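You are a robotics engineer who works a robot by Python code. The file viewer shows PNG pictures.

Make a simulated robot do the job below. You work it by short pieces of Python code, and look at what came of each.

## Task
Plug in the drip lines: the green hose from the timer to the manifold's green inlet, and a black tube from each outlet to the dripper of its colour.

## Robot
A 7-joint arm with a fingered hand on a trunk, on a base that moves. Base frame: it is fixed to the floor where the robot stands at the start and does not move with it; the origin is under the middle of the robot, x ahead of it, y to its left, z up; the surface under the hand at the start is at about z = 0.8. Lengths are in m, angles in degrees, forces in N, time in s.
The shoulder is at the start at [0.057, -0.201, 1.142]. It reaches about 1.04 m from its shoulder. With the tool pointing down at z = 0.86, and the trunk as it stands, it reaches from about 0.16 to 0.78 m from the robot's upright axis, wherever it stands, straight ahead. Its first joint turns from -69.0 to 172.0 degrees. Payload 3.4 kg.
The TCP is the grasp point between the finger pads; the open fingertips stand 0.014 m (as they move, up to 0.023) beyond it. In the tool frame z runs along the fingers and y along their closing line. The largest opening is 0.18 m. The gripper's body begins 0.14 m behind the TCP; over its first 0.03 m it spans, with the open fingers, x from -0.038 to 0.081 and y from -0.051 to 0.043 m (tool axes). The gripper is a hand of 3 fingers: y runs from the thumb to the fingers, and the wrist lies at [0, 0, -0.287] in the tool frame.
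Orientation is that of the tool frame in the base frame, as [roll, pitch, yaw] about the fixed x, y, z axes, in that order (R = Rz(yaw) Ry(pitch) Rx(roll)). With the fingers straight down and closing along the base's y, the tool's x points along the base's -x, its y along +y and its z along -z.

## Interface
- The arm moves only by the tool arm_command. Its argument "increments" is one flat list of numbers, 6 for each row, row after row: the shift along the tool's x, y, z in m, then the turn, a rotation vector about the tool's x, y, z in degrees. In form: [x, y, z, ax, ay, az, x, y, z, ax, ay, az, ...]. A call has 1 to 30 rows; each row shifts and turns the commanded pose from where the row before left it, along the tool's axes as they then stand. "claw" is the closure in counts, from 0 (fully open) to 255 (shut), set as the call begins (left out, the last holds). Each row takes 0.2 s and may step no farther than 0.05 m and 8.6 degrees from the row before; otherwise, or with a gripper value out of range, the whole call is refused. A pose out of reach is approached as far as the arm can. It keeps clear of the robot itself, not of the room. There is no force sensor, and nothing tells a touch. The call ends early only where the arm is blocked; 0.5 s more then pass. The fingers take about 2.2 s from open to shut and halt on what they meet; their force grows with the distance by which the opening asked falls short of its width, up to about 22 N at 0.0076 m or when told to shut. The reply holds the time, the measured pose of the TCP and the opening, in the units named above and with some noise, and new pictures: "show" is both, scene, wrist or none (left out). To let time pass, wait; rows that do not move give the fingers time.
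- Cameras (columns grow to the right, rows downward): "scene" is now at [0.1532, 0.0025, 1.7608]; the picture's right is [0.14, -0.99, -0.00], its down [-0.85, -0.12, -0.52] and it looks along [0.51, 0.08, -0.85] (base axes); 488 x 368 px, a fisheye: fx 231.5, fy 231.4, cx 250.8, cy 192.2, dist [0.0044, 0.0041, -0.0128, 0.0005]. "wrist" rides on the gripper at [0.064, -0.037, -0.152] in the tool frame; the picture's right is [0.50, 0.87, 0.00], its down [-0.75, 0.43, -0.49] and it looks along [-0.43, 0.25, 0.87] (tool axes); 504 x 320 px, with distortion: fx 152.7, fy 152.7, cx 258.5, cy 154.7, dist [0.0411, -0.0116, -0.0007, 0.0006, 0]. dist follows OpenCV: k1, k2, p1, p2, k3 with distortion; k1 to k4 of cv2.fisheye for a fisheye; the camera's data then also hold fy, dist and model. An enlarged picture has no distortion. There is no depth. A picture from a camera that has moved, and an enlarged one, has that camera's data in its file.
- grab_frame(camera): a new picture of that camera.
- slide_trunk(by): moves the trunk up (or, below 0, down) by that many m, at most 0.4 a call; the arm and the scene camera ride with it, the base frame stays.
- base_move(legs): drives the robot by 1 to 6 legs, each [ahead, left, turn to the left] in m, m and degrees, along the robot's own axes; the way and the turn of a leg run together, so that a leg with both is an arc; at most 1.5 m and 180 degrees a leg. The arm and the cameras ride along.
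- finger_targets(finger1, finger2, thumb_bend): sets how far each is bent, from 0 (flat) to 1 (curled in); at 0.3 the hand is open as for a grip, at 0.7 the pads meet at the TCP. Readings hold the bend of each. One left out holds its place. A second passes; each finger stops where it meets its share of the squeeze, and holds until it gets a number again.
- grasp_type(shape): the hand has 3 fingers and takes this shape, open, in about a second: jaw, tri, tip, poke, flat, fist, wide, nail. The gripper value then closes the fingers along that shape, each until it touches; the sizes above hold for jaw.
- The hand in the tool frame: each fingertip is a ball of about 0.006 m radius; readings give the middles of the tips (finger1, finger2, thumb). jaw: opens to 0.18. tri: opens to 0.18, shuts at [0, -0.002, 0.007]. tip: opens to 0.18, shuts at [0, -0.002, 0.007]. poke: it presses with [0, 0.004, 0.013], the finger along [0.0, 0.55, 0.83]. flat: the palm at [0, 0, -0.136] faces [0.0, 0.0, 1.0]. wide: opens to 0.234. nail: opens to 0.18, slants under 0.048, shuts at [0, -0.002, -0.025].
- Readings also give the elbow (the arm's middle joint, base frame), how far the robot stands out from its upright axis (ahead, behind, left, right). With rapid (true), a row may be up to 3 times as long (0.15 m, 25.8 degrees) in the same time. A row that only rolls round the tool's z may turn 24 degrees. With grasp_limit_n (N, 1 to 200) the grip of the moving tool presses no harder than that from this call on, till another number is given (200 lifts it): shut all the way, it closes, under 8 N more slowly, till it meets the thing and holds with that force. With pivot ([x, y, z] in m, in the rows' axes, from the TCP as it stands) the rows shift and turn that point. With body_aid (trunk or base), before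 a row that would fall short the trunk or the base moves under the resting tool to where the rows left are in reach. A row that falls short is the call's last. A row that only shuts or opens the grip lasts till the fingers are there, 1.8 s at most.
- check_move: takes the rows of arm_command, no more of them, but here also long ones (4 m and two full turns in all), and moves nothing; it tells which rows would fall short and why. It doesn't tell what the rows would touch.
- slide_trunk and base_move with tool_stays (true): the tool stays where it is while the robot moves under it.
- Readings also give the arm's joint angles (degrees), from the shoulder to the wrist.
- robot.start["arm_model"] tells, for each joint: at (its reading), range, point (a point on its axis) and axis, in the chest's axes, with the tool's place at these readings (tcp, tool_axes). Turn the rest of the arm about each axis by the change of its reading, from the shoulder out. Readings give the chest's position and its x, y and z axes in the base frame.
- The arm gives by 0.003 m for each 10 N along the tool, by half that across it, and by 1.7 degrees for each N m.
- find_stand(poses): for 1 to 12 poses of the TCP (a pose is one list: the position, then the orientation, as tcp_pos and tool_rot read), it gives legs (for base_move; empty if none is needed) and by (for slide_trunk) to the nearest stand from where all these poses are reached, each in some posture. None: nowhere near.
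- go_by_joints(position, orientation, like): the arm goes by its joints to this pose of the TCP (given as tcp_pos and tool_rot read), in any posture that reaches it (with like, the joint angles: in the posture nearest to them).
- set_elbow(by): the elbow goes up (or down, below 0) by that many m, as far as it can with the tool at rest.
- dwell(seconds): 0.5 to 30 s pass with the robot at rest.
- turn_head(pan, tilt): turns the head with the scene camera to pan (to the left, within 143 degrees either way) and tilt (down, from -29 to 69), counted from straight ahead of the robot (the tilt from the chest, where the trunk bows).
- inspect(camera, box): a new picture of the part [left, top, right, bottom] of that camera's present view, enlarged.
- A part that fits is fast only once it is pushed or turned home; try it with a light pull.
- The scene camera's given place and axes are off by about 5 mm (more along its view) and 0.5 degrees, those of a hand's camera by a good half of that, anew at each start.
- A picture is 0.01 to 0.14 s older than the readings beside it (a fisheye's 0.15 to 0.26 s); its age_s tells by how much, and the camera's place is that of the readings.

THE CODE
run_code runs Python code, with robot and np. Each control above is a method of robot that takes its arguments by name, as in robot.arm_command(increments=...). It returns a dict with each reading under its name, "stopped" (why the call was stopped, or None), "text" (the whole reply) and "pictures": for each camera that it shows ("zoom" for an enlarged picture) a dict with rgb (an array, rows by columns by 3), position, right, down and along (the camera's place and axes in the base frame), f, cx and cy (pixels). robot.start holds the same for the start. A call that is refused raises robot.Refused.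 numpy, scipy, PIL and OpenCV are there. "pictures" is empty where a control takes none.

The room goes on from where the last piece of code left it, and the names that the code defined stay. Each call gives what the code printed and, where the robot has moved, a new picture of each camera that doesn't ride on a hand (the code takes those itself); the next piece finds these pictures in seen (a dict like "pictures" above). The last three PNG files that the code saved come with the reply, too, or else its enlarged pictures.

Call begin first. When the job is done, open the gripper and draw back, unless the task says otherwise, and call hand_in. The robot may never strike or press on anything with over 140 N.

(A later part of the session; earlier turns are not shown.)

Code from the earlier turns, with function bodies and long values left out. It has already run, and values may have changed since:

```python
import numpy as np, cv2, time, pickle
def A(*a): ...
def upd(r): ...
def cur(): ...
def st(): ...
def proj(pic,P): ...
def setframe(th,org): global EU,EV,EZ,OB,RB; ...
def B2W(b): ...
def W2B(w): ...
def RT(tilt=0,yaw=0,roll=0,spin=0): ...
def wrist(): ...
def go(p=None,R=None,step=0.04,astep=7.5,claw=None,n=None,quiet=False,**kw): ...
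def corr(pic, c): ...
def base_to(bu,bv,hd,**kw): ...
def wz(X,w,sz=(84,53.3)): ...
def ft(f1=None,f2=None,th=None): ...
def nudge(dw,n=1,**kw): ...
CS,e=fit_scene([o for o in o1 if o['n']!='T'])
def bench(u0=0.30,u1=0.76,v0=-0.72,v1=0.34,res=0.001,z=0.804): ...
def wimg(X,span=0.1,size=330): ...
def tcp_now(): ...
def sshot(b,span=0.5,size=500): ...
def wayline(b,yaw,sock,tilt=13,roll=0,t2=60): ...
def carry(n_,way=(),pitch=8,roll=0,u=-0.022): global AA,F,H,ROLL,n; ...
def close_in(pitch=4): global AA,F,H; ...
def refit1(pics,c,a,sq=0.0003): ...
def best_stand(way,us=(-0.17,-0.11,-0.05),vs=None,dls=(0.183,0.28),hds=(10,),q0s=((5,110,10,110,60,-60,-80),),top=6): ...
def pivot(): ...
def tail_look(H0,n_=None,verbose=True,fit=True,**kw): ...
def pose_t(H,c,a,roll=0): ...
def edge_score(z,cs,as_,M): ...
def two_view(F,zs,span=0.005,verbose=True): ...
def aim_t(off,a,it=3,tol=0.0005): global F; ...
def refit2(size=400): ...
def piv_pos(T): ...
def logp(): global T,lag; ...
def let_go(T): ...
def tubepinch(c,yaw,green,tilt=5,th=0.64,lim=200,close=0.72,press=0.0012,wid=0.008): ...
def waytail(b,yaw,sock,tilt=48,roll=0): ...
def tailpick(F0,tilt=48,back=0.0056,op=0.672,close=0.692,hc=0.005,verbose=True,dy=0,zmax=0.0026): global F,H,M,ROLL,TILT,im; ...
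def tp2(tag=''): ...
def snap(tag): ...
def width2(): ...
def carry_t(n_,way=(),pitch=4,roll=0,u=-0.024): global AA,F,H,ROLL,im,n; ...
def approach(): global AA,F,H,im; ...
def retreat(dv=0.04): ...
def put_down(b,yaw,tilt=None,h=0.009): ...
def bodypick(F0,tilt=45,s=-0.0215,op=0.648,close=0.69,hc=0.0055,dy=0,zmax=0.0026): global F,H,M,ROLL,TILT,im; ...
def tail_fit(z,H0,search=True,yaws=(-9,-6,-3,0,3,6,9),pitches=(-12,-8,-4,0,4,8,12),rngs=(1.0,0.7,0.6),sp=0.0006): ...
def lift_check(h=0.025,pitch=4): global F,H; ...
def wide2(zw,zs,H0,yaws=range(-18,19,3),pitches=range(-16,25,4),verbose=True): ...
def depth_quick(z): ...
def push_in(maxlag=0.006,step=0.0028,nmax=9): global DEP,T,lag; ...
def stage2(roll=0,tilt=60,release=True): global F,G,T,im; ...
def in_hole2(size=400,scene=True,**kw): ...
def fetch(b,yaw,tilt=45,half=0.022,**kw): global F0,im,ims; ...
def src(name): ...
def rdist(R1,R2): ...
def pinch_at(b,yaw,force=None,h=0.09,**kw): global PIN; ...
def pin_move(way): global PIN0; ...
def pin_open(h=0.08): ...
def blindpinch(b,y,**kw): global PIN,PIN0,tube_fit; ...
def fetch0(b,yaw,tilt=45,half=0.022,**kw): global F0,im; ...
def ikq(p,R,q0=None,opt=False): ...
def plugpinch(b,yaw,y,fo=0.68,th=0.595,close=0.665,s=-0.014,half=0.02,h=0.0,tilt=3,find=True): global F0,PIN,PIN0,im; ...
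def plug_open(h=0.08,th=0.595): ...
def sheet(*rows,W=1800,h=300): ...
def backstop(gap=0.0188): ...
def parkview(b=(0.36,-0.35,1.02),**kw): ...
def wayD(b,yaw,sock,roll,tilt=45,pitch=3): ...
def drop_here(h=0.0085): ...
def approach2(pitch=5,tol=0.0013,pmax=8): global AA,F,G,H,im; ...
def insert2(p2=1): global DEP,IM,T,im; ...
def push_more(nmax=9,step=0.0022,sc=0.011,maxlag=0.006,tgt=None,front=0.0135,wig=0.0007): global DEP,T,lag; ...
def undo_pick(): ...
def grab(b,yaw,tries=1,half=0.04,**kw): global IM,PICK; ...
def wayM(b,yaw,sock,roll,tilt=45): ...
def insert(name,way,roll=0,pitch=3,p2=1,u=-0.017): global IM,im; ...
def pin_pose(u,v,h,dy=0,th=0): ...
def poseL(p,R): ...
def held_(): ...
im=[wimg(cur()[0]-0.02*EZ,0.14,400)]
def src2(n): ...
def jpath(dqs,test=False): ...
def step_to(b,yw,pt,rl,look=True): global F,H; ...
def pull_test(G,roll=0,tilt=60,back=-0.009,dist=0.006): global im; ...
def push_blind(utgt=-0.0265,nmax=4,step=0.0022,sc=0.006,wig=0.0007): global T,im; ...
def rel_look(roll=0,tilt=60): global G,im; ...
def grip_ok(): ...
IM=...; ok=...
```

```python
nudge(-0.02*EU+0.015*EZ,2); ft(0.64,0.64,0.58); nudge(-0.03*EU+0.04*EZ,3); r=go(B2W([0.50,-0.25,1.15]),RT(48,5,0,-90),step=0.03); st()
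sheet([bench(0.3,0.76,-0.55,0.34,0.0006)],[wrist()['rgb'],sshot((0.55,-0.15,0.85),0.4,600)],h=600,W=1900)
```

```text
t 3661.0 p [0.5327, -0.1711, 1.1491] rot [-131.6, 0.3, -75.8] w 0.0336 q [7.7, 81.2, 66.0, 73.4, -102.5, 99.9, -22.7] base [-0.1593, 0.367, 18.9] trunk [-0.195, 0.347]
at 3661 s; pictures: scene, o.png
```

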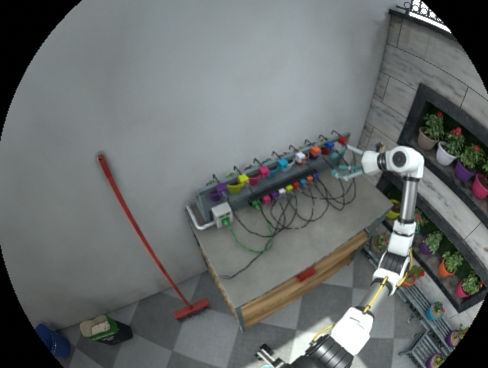

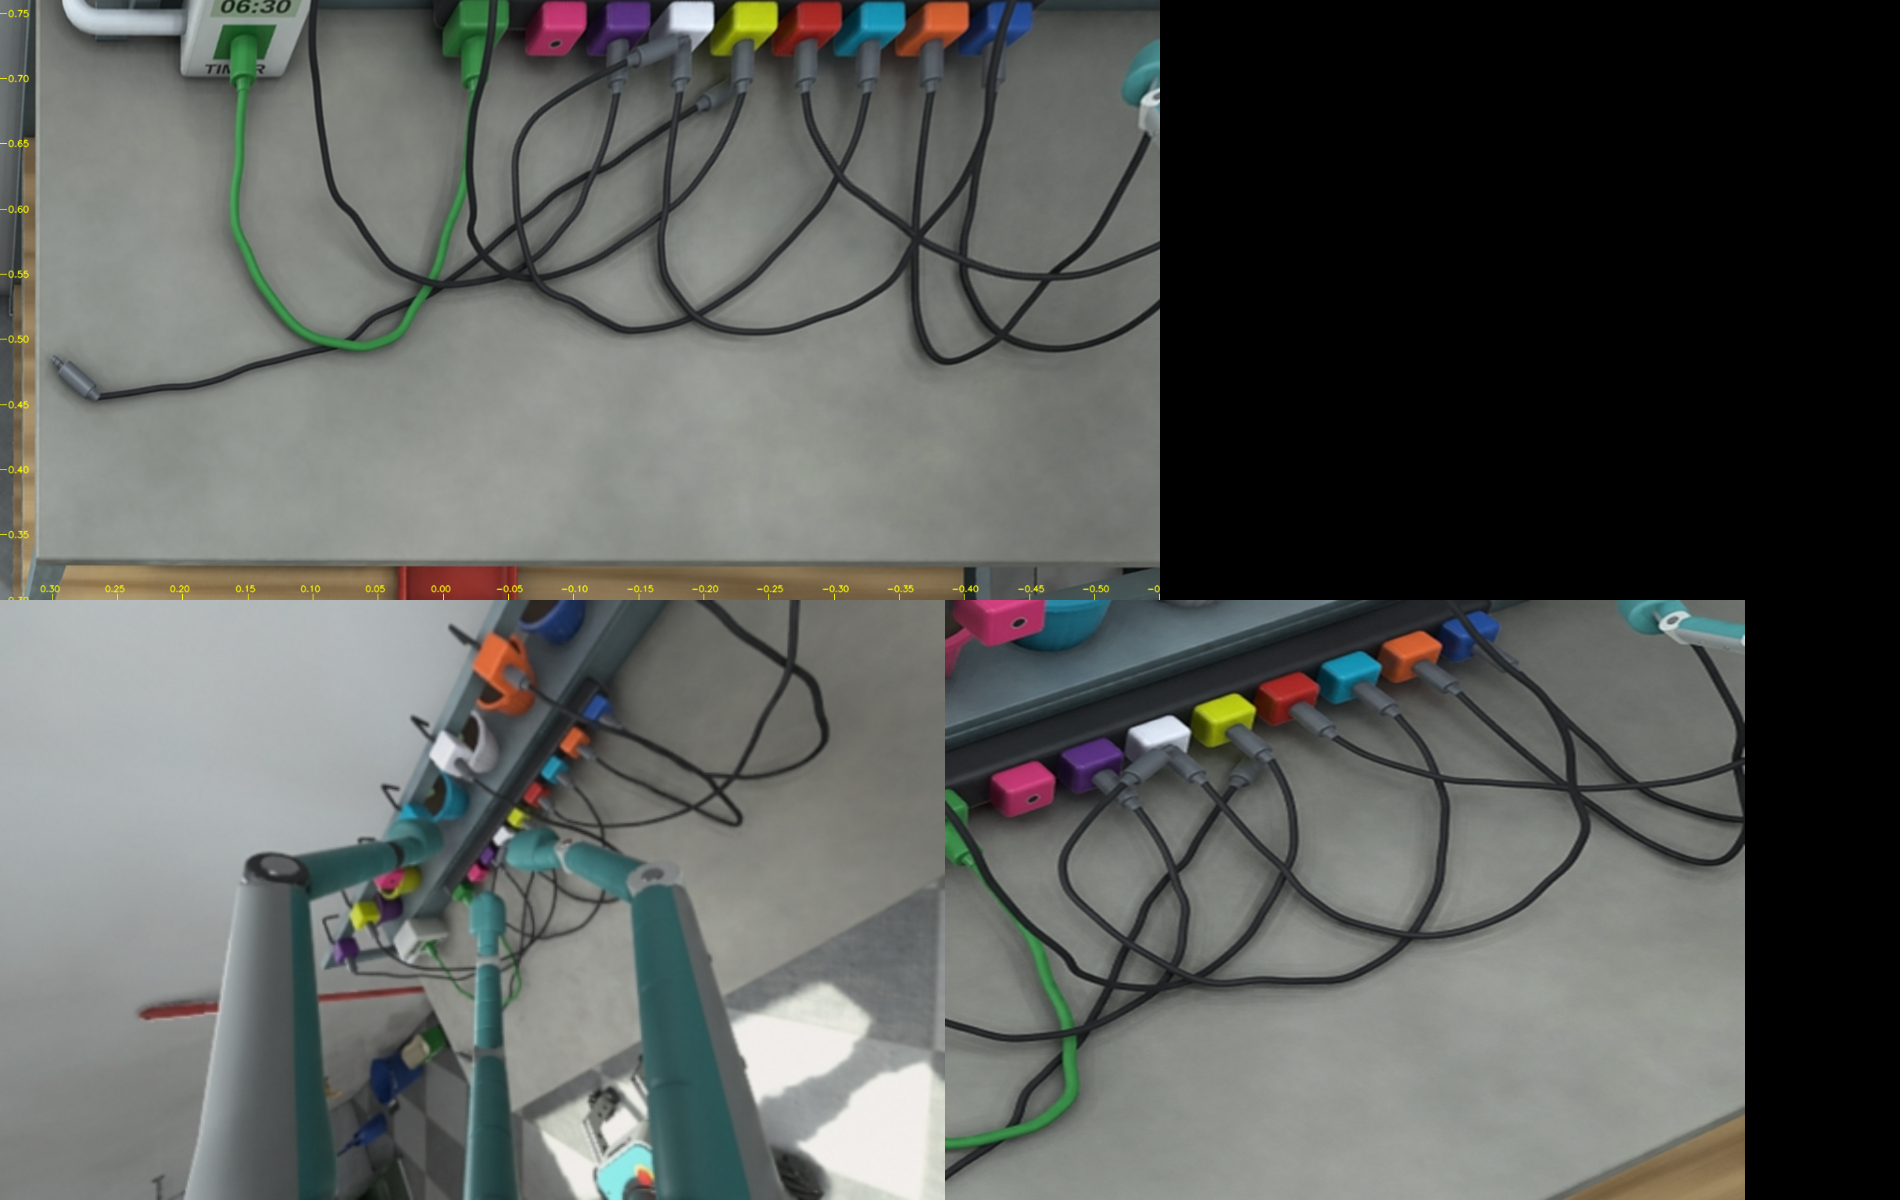

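```python
r=go(B2W([0.47,-0.10,1.08]),RT(25,-20,0,-90),step=0.035); 
r=go(B2W([0.52,-0.08,0.97]),RT(8,0,0,0),step=0.03); st()
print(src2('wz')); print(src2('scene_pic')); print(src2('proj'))
X=B2W([0.60,-0.06,0.85])
sheet([wrist()['rgb'],wimg(X,0.22,600),sshot((0.6,-0.06,0.85),0.25,600)],h=500,W=1900)
```

```text
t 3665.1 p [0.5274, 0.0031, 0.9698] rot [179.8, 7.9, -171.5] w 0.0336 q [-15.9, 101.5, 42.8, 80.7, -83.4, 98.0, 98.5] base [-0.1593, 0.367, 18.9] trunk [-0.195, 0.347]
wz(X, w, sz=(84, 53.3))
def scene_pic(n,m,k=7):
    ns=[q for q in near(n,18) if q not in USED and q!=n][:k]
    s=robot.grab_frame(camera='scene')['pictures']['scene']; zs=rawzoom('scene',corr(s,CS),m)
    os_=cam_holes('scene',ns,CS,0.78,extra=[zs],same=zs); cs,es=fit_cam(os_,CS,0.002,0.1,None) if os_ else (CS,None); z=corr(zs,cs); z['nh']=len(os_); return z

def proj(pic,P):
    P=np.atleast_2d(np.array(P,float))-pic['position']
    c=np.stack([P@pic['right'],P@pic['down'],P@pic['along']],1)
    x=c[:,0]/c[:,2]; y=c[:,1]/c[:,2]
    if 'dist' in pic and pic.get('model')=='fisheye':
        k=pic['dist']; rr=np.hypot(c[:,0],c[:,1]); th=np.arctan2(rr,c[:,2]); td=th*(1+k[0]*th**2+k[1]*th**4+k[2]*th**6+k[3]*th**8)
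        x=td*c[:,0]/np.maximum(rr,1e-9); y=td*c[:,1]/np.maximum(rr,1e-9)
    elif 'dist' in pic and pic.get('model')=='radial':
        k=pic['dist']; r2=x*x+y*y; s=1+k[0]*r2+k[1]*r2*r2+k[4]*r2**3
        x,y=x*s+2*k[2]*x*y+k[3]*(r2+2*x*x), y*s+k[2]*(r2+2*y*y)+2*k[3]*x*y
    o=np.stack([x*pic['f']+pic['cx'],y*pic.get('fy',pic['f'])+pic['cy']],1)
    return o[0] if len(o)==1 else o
at 3665 s; pictures: scene, o.png
```

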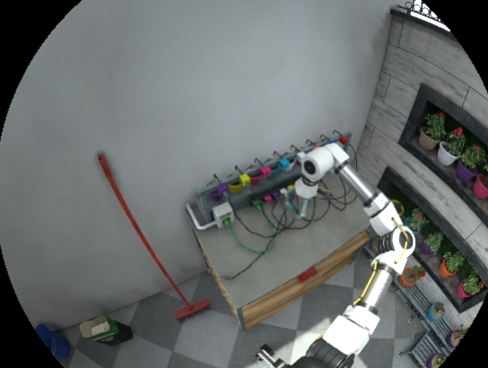

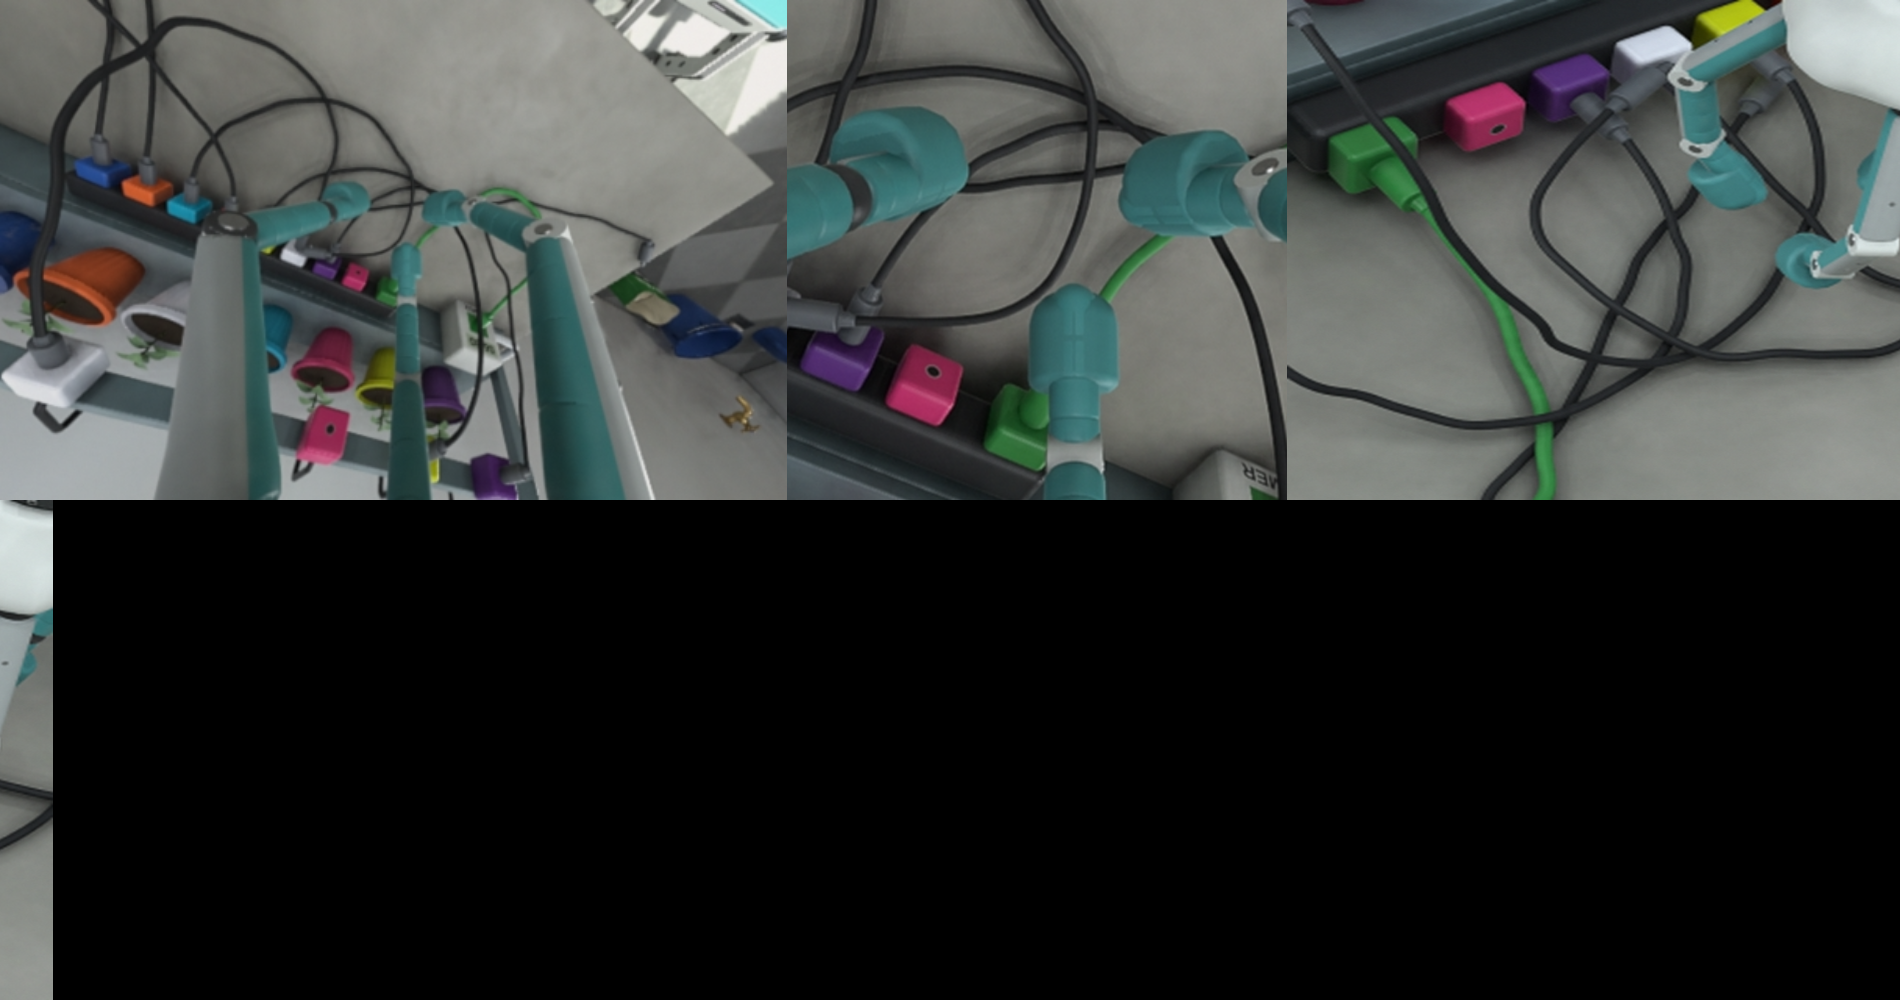

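```python
def rect(pic,u0,u1,v0,v1,z,res=0.0005):
    us=np.arange(u1,u0,-res); vs=np.arange(v1,v0,-res); U,V=np.meshgrid(us,vs,indexing='ij')
    o=B2W([0,0,0]); P=o+U[...,None]*EU+V[...,None]*EV+z*EZ; uv=proj(pic,P.reshape(-1,3)).reshape(U.shape+(2,)).astype(np.float32)
    return cv2.remap(pic['rgb'],uv[...,0],uv[...,1],cv2.INTER_LINEAR,borderValue=(128,128,128))
def two_rect(b,zs,half=0.08,res=0.0005):
    X=B2W(b); w=wrist(); d=np.linalg.norm(X-w['position']); px=min(300,3.2*half/d*152.7); zw=wz(X,w,(px*1.4,px*0.9))
    s=robot.grab_frame(camera='scene')['pictures']['scene']; s=corr(s,CS); c=proj(s,X); hw=max(41,1.6*half/np.linalg.norm(X-s['position'])*231*1.3)
    zs_=corr(robot.inspect(camera='scene',box=[float(c[0]-hw),float(c[1]-hw*0.754),float(c[0]+hw),float(c[1]+hw*0.754)])['pictures']['zoom'],CS)
    out=[]
    for z in zs:
        a=rect(zw,b[0]-half,b[0]+half,b[1]-half,b[1]+half,z,res).mean(2); c_=rect(zs_,b[0]-half,b[0]+half,b[1]-half,b[1]+half,z,res).mean(2)
        o=np.dstack([a,c_,c_]).clip(0,160)*255/160; o=np.ascontiguousarray(o.astype(np.uint8)); N=o.shape[0]
        for k in np.arange(-half+0.02,half-0.001,0.02):
            j=int((half-k)/res); cv2.putText(o,'%.2f'%(b[0]+k),(0,j+4),0,0.35,(255,255,0),1); cv2.putText(o,'%.2f'%(b[1]+k),(j-14,N-4),0,0.35,(255,255,0),1)
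        cv2.putText(o,'z %.3f'%z,(N//2-30,14),0,0.5,(255,255,0),1); out.append(o)
    return out
o=two_rect((0.58,-0.06,0.84),(0.82,0.83,0.84,0.85,0.86,0.87))
sheet(o[:3],o[3:],h=500,W=1900)
```

```text
at 3665 s; pictures: o.png
```

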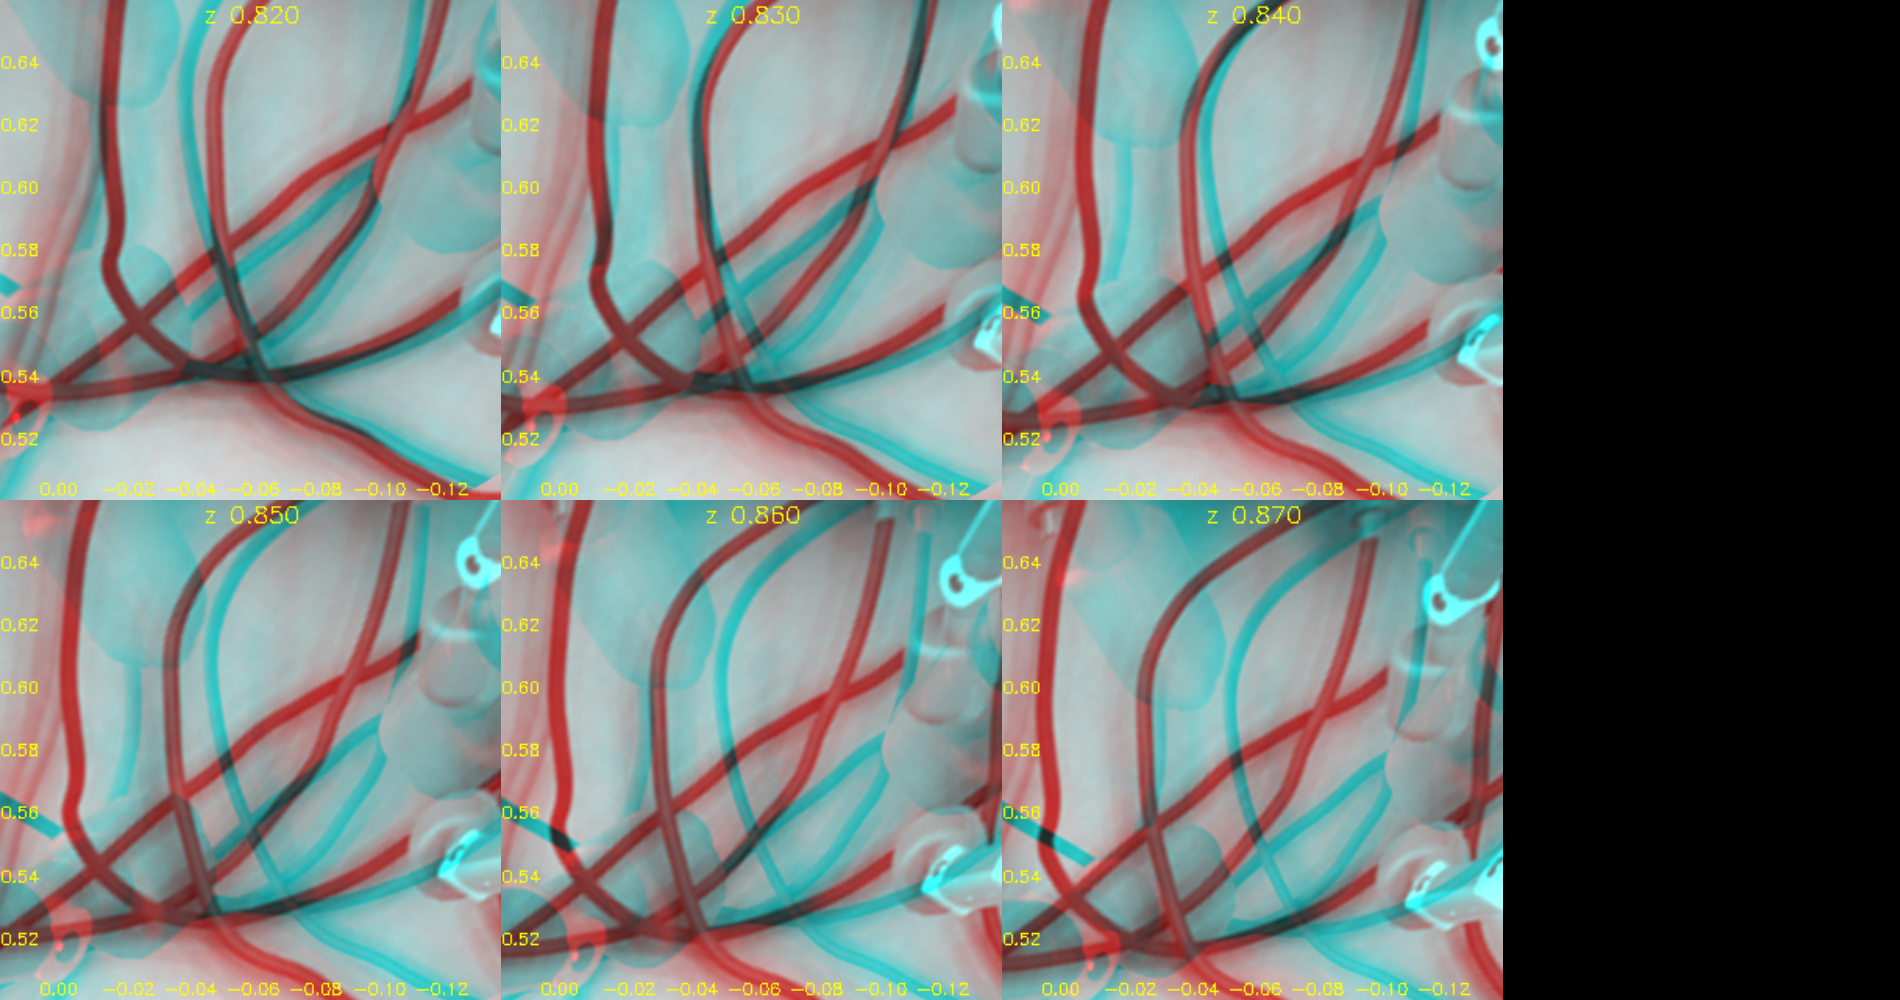

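```python
ft(0.69,0.69,0.60); tp2()
R=RT(8,3,0,0); Xt=B2W([0.602,-0.0455,0.817]); off=A(0,-0.011,0.0072)
r=go(Xt+0.05*EZ-R@off,R,step=0.02); a=wimg(B2W([0.602,-0.0455,0.829]),0.1,400)
o=two_rect((0.60,-0.05,0.83),(0.825,0.83),half=0.05,res=0.00025)
sheet([a]+o,h=400)
```

```text
[  7.8   3.8   7.7  -8.2   3.8   7.    0.2 -28.3   6.7] [0.69, 0.69, 0.6]
at 3668 s; pictures: scene, o.png
```

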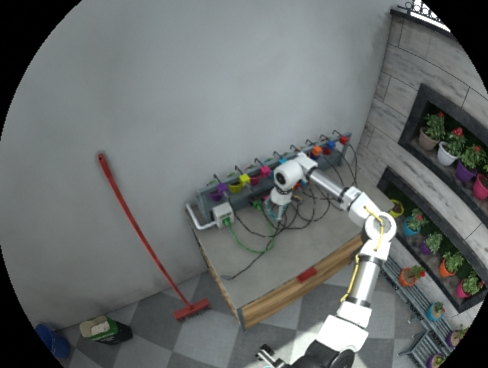

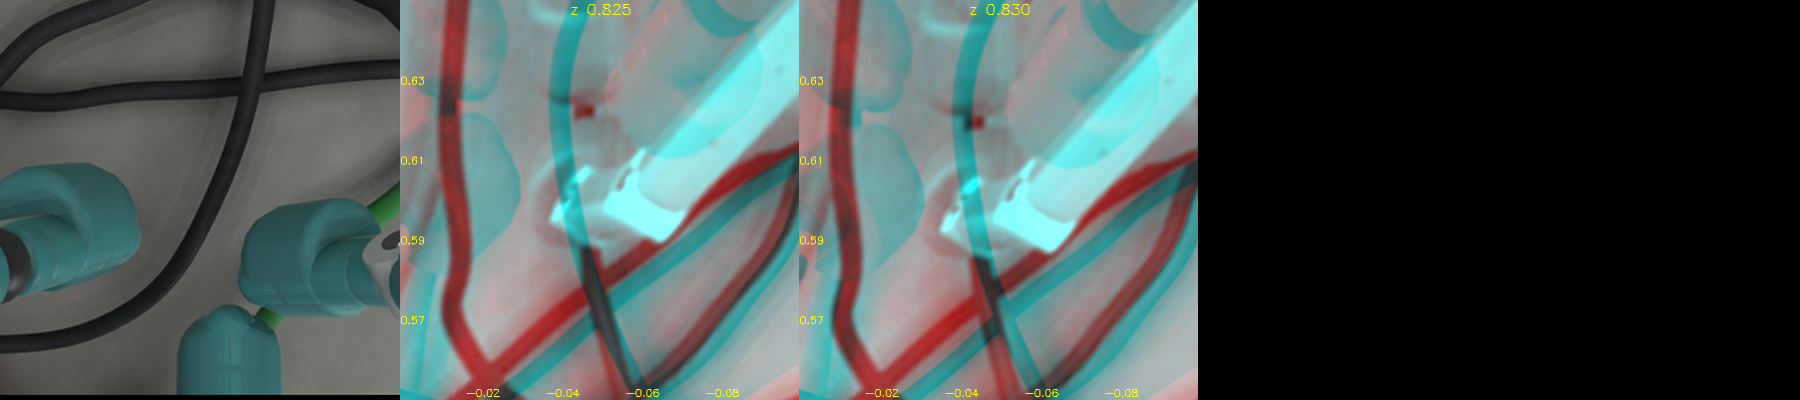

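```python
Xt=B2W([0.602,-0.044,0.816]); r=go(Xt-R@off,R,step=0.015); I1=[wimg(Xt,0.1,350)]
ft(0.70,0.70,0.70); tp2(); I1.append(wimg(Xt,0.1,350))
nudge(0.03*EZ-0.005*EU,3); nudge(0.035*EZ-0.02*EU,3); tp2(); st()
sheet(I1+[wrist()['rgb'],sshot((0.62,-0.08,0.87),0.25,500)],h=400,W=1900)
```

```text
[ 6.3  3.5  7.1 -6.2  2.8  6.6  0.3 -7.4  8.5] [0.7, 0.7, 0.7]
 [ 6.3  3.5  7.1 -6.2  2.8  6.6  0.3 -7.4  8.5] [0.7, 0.7, 0.7]
t 3672.1 p [0.5732, 0.0542, 0.8881] rot [179.7, 8.0, -168.1] w 0.0 q [-31.9, 108.1, 42.3, 78.7, -77.8, 82.0, 98.0] base [-0.1593, 0.367, 18.9] trunk [-0.195, 0.347]
at 3672 s; pictures: scene, o.png
```

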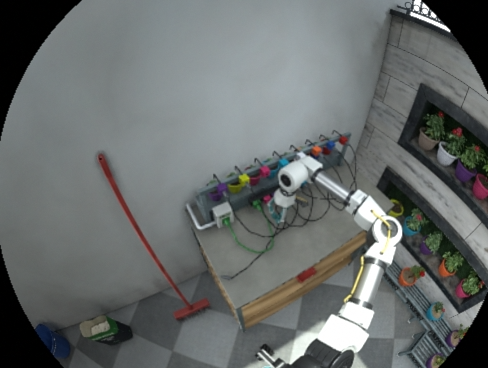

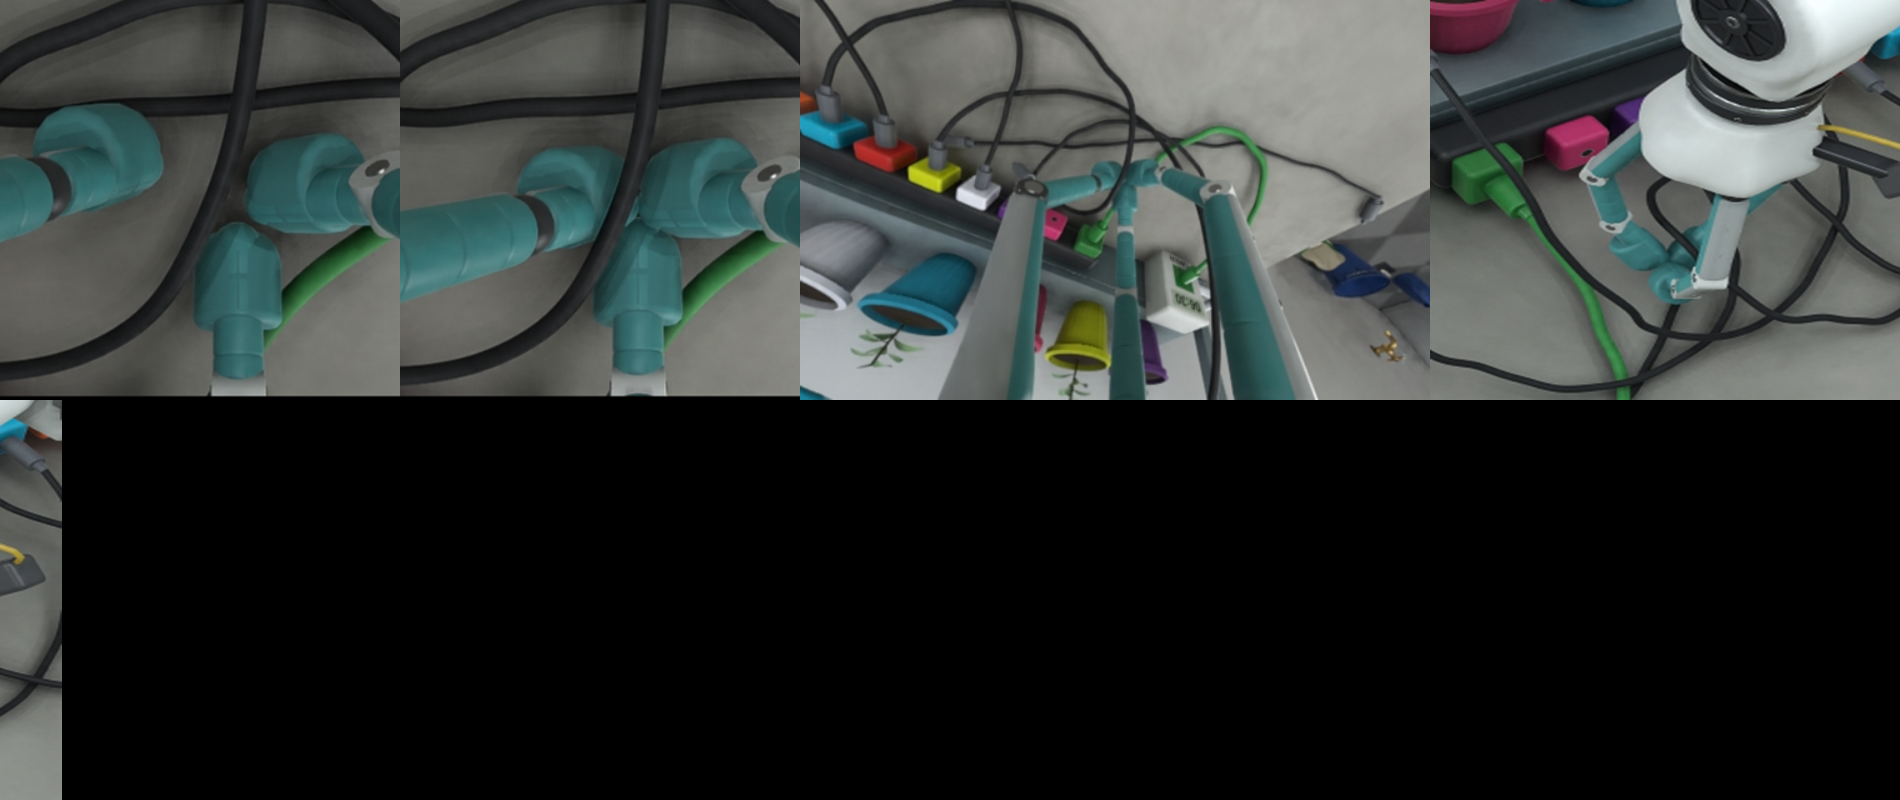

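```python
nudge(0.05*EZ-0.015*EU,3); nudge(0.04*EZ-0.045*EU-0.01*EV,3); tp2(); a=wrist()['rgb']; print(W2B(cur()[0]))
sheet([a,sshot((0.58,-0.08,0.9),0.3,500)],h=500,W=1900)
```

```text
[ 6.3  3.5  7.1 -6.4  4.7  8.1  0.3 -7.4  8.5] [0.7, 0.7, 0.7]
[ 0.512  -0.0436  0.9778]
at 3675 s; pictures: scene, o.png
```

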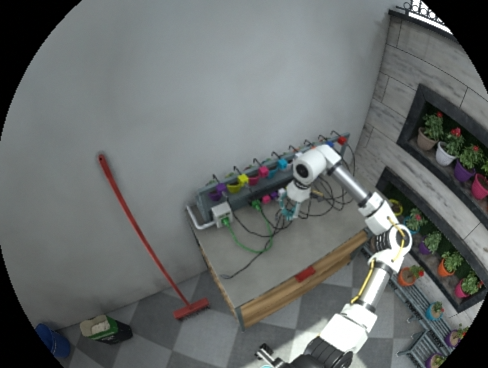

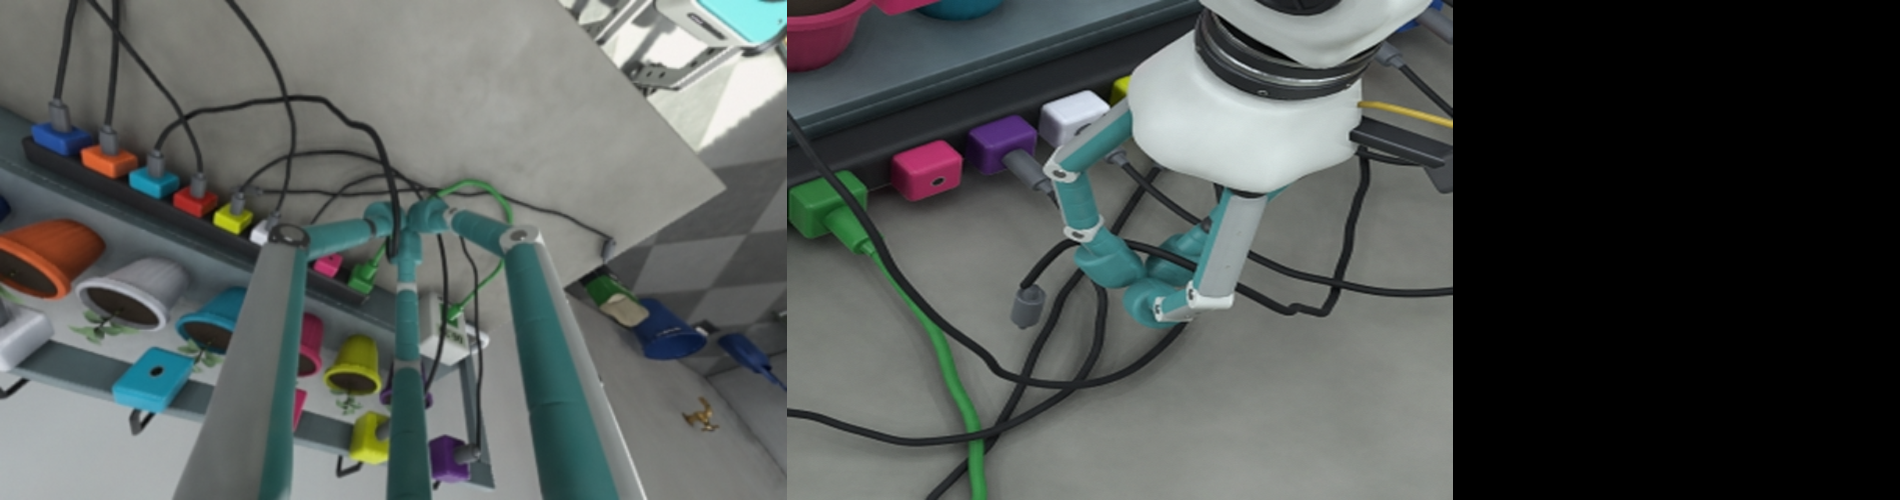

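```python
go(B2W([0.44,-0.03,0.985]),RT(8,30,0,0),step=0.02,astep=6); go(B2W([0.395,0.02,0.96]),RT(5,85,0,0),step=0.02,astep=6); tp2()
a=sshot((0.42,0.05,0.88),0.3,450)
go(B2W([0.395,0.01,0.91]),RT(5,88,0,0),step=0.015); go(B2W([0.395,-0.045,0.83]),RT(5,88,0,0),step=0.012); tp2()
sheet([a,wrist()['rgb'],bench(0.3,0.76,-0.35,0.34)],h=450,W=1900)
```

```text
[ 6.1  2.6  6.6 -4.   2.5  7.   0.  -8.6  7.9] [0.7, 0.7, 0.7]
 [ 5.5  4.1  6.9 -5.9  4.5  7.4 -1.1 -7.   8.4] [0.7, 0.7, 0.7]
at 3686 s; pictures: scene, o.png
```

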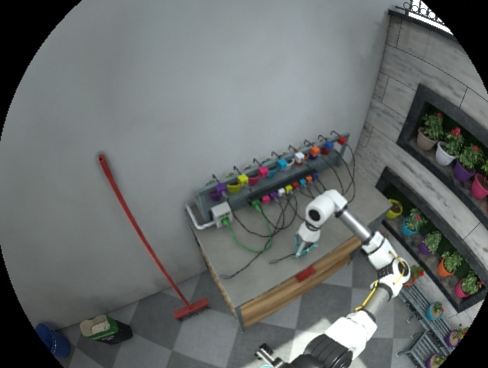

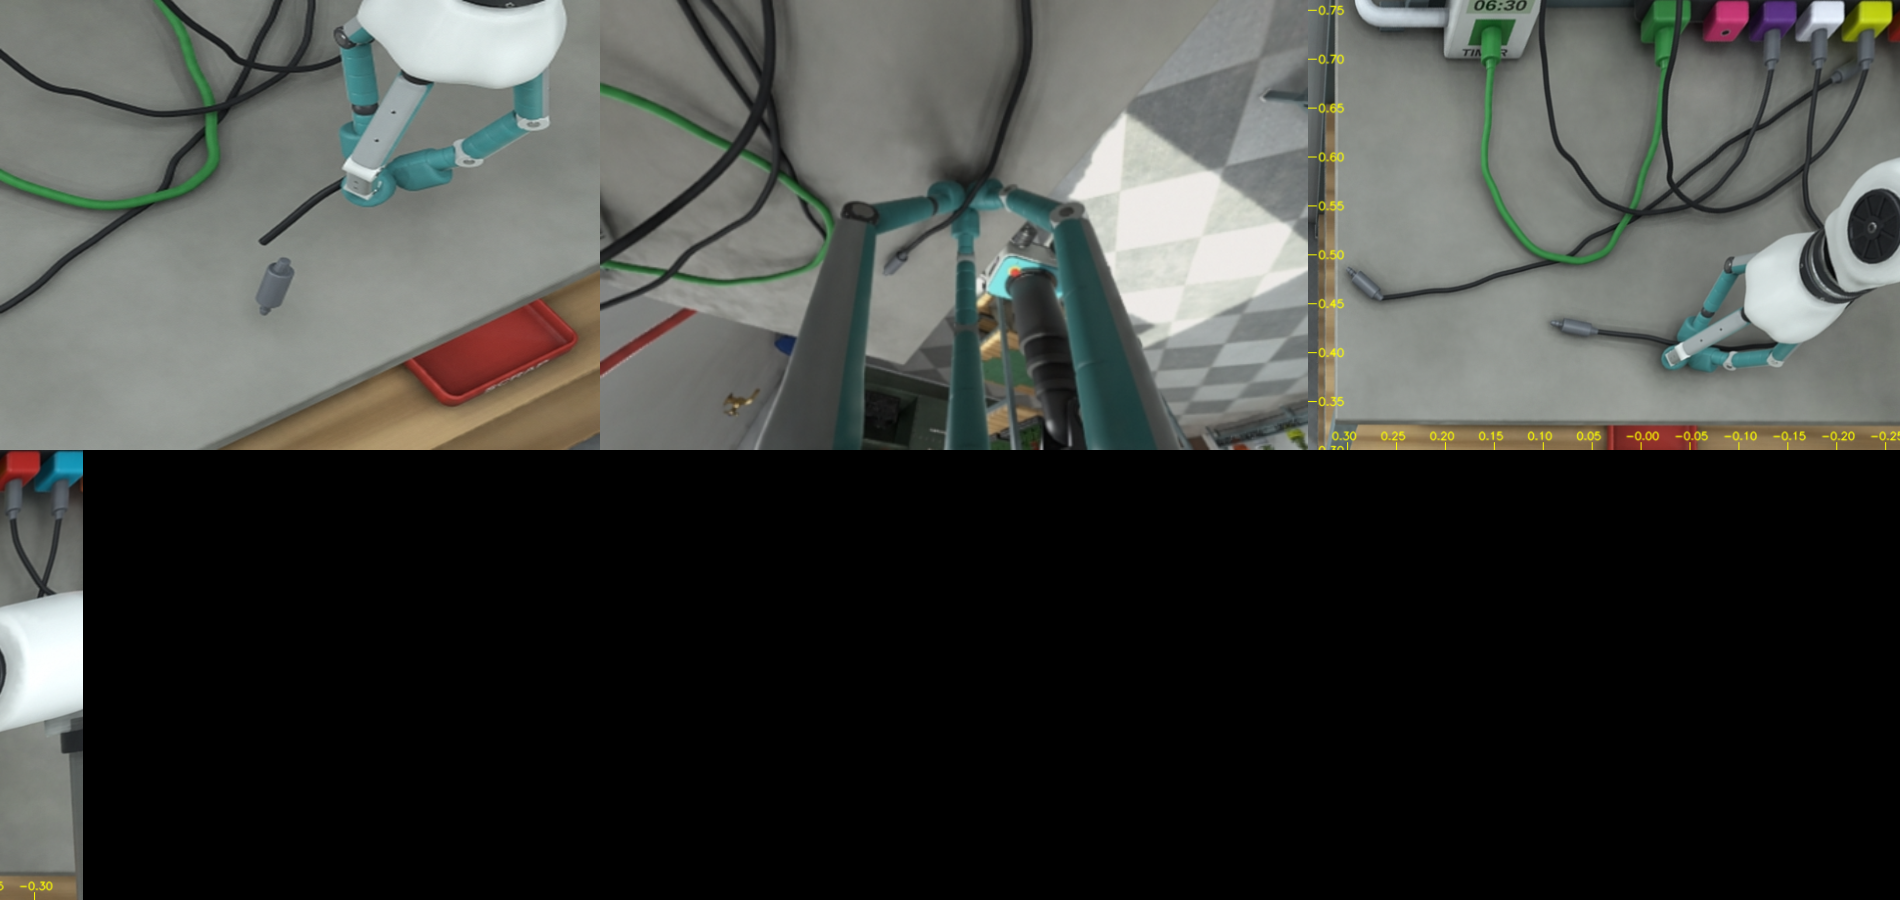

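```python
nudge(-0.011*EZ,2); ft(0.68,0.68,0.59); R=cur()[1]; nudge(R@A(0,0.010,0),2); nudge(0.02*EZ,2); nudge(0.07*EZ,3); st()
sheet([wrist()['rgb'],bench(0.3,0.76,-0.35,0.34)],h=450,W=1900)
```

```text
t 3690.4 p [0.387, 0.0174, 0.9082] rot [-179.8, 5.1, -83.2] w 0.0225 q [-18.2, 81.1, 52.5, 101.9, -88.5, 112.1, 19.2] base [-0.1593, 0.367, 18.9] trunk [-0.2, 0.343]
at 3690 s; pictures: scene, o.png
```

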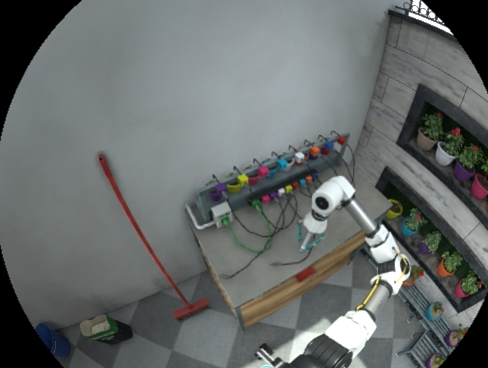

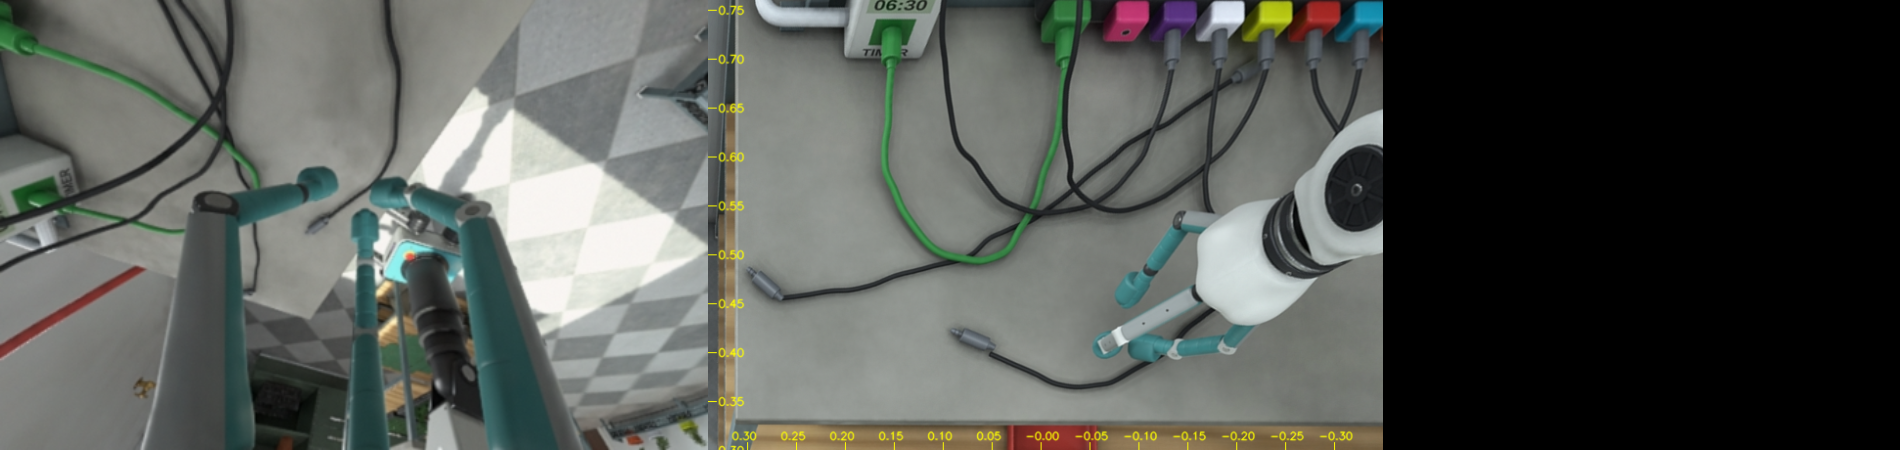

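```python
base_to(-0.14,0.38,10); upd(robot.dwell(seconds=3))
r=go(B2W([0.40,0.02,0.92]),RT(25,68,0,-45),step=0.03); r=go(B2W([0.40,0.03,0.90]),RT(45,68,0,-90),step=0.03); r=robot.set_elbow(by=0.06); upd(r); st()
ok=grab((0.413,0.069),68,tries=3,tilt=50,s=-0.021,th=0.545,half=0.025); print(ok); st(); sheet(IM)
```

```text
base [-0.1405  0.3782 10.03  ]
t 3700.9 p [0.3911, 0.0915, 0.9015] rot [-134.8, -0.2, -13.4] w 0.0225 q [-33.9, 70.8, 55.7, 98.6, -61.8, 80.6, -64.9] base [-0.197, 0.352, 18.9] trunk [-0.2, 0.342]
hunt [0.418 0.078 0.809] 68 1.57
bodypick err mm: s 1.6 y 0.4 z 3.0 [61] plug z 6.1 [[0.0173, 0.0092, 0.0073], [-0.0164, 0.0086, 0.0067]]
   now s 0.7 y -0.0 z 1.8 [[0.0168, 0.0091, 0.0061], [-0.0172, 0.0087, 0.0058]]
   now s 1.5 y 0.6 z 0.3 [[0.0158, 0.0072, 0.0074], [-0.0168, 0.0066, 0.0079]]
a [ 12.8   2.4   8.1 -16.2   2.    8.    0.1 -42.2   7.4] [0.67, 0.66, 0.54]
b z 816.5 [ 10.9   5.6   8.3 -11.8   6.2   7.5   0.1 -42.2   7.4] [0.67, 0.67, 0.54]
3712.8  ang [62.3  0.4] inhand [-5.8 53.2] e [-7.7 -0.8 -0.7] [42] rms 0.62 sc 1.64 piv [0.7 9.9 8. ]
width 21.3 [ 11.4  12.    9.1  -9.9   7.8   6.9   0.1 -42.2   7.4] [0.65, 0.67, 0.54]
bad grip
hunt [0.425 0.076 0.809] 64 1.62
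bodypick err mm: s 1.0 y 0.7 z 1.5 [57] plug z 5.4 [[0.0164, 0.0087, 0.0072], [-0.017, 0.0083, 0.0066]]
   now s -0.1 y 0.3 z 2.1 [[0.017, 0.0088, 0.0069], [-0.0167, 0.0089, 0.0066]]
   now s 1.3 y 0.1 z -1.2 [[0.0172, 0.0073, 0.0059], [-0.0162, 0.0069, 0.0058]]
a [ 12.6   6.4   6.7 -11.8   6.1   7.1   0.  -44.    7.1] [0.67, 0.67, 0.54]
b z 815.3 [ 11.1   4.1   7.8 -10.8   4.6   7.9   0.  -44.    7.1] [0.68, 0.68, 0.54]
3728.5  ang [61.6  1.3] inhand [-1.1 52.2] e [-4.7 -1.2 -0.8] [41] rms 0.58 sc 1.54 piv [-0.3  9.3  9.1]
width 21.9 [ 10.7  10.    9.  -11.2   8.6   9.3   0.  -44.    7.1] [0.66, 0.66, 0.54]
True
t 3728.5 p [0.4008, 0.1188, 0.8258] rot [-126.3, 0.0, -18.2] w 0.0385 q [-30.4, 63.3, 41.8, 100.2, -60.5, 67.0, -71.2] base [-0.1969, 0.352, 18.9] trunk [-0.196, 0.346]
at 3729 s; pictures: scene, o.png
```

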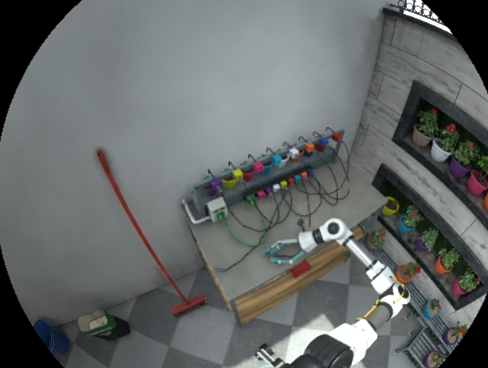

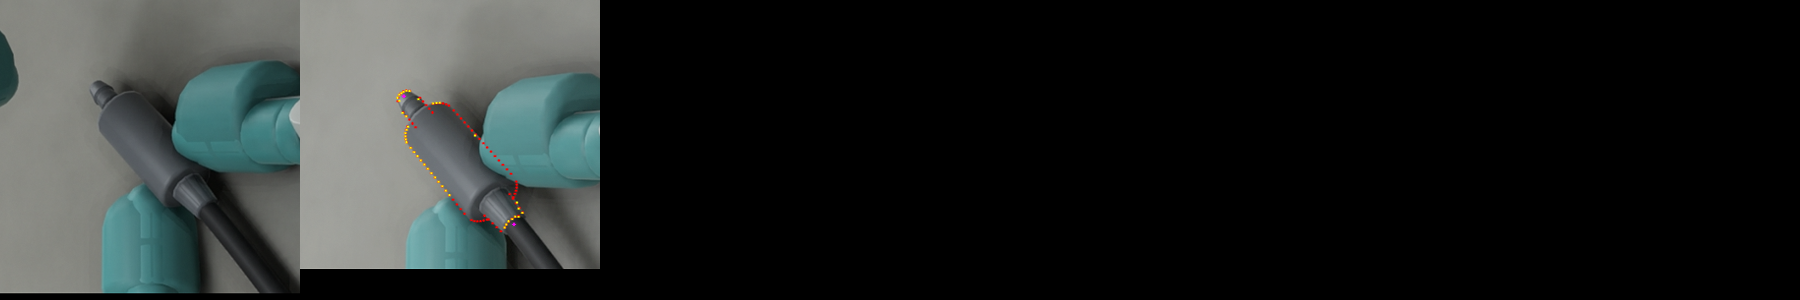

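```python
IM=[]
ok=step_to([0.41,0.04,0.88],55,9,10) and step_to([0.44,-0.02,0.97],38,12,20) and step_to([0.51,-0.085,1.035],18,10,22)
if ok: base_to(-0.10,0.38,10); upd(robot.dwell(seconds=4)); st()
if ok: ok=step_to([0.60,-0.135,1.045],4,7,20)
sheet(IM,[sshot((0.55,-0.15,0.92),0.5,600),wrist()['rgb']],h=400)
```

```text
3729.9  ang [55.1  9.8] inhand [-0.7 51.5] e [-5.3 -1.5 -0.4] [41] rms 0.59 sc 1.71 piv [-0.3  9.3  9.1]
True w 21.9 [ 10.7  10.    9.  -11.2   8.6   9.3   0.  -44.    7.1] [0.66, 0.66, 0.54]
   q [-32.7, 59.9, 51.7, 97.0, -52.0, 74.7, -64.2]
3731.4  ang [37.8 13.3] inhand [-0.3 49.8] e [-5.3 -1.  -0.1] [39] rms 0.55 sc 1.56 piv [0.3 9.5 9.3]
True w 20.7 [ 10.7  10.    9.  -10.    9.    9.6   0.  -44.    7.1] [0.66, 0.66, 0.54]
   q [-35.5, 61.2, 64.5, 94.9, -50.5, 73.1, -44.1]
3733.8  ang [17.8 10.6] inhand [-0.3 49.3] e [-5.6 -1.5  0.2] [49] rms 0.67 sc 1.61 piv [0.3 9.5 9.3]
True w 20.7 [ 10.7  10.    9.  -10.    9.    9.6   0.  -44.    7.1] [0.66, 0.66, 0.54]
   q [-37.9, 68.5, 74.7, 91.1, -61.1, 66.2, -21.7]
base [-0.0994  0.3722 10.03  ]
t 3741.1 p [0.5347, -0.0111, 1.0415] rot [-119.2, 21.4, -58.8] w 0.0387 q [-37.9, 68.5, 74.8, 91.0, -61.1, 66.3, -21.7] base [-0.1557, 0.3528, 18.9] trunk [-0.195, 0.347]
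3742.2  ang [3.2 7.6] inhand [-0.8 48.4] e [-5.4 -1.1 -0.1] [37] rms 0.65 sc 1.46 piv [0.3 9.5 9.3]
True w 20.7 [ 10.7  10.    9.  -10.    9.    9.6   0.  -44.    7.1] [0.66, 0.66, 0.54]
   q [-40.3, 74.5, 79.0, 87.8, -74.5, 62.7, -6.1]
at 3742 s; pictures: scene, o.png
```

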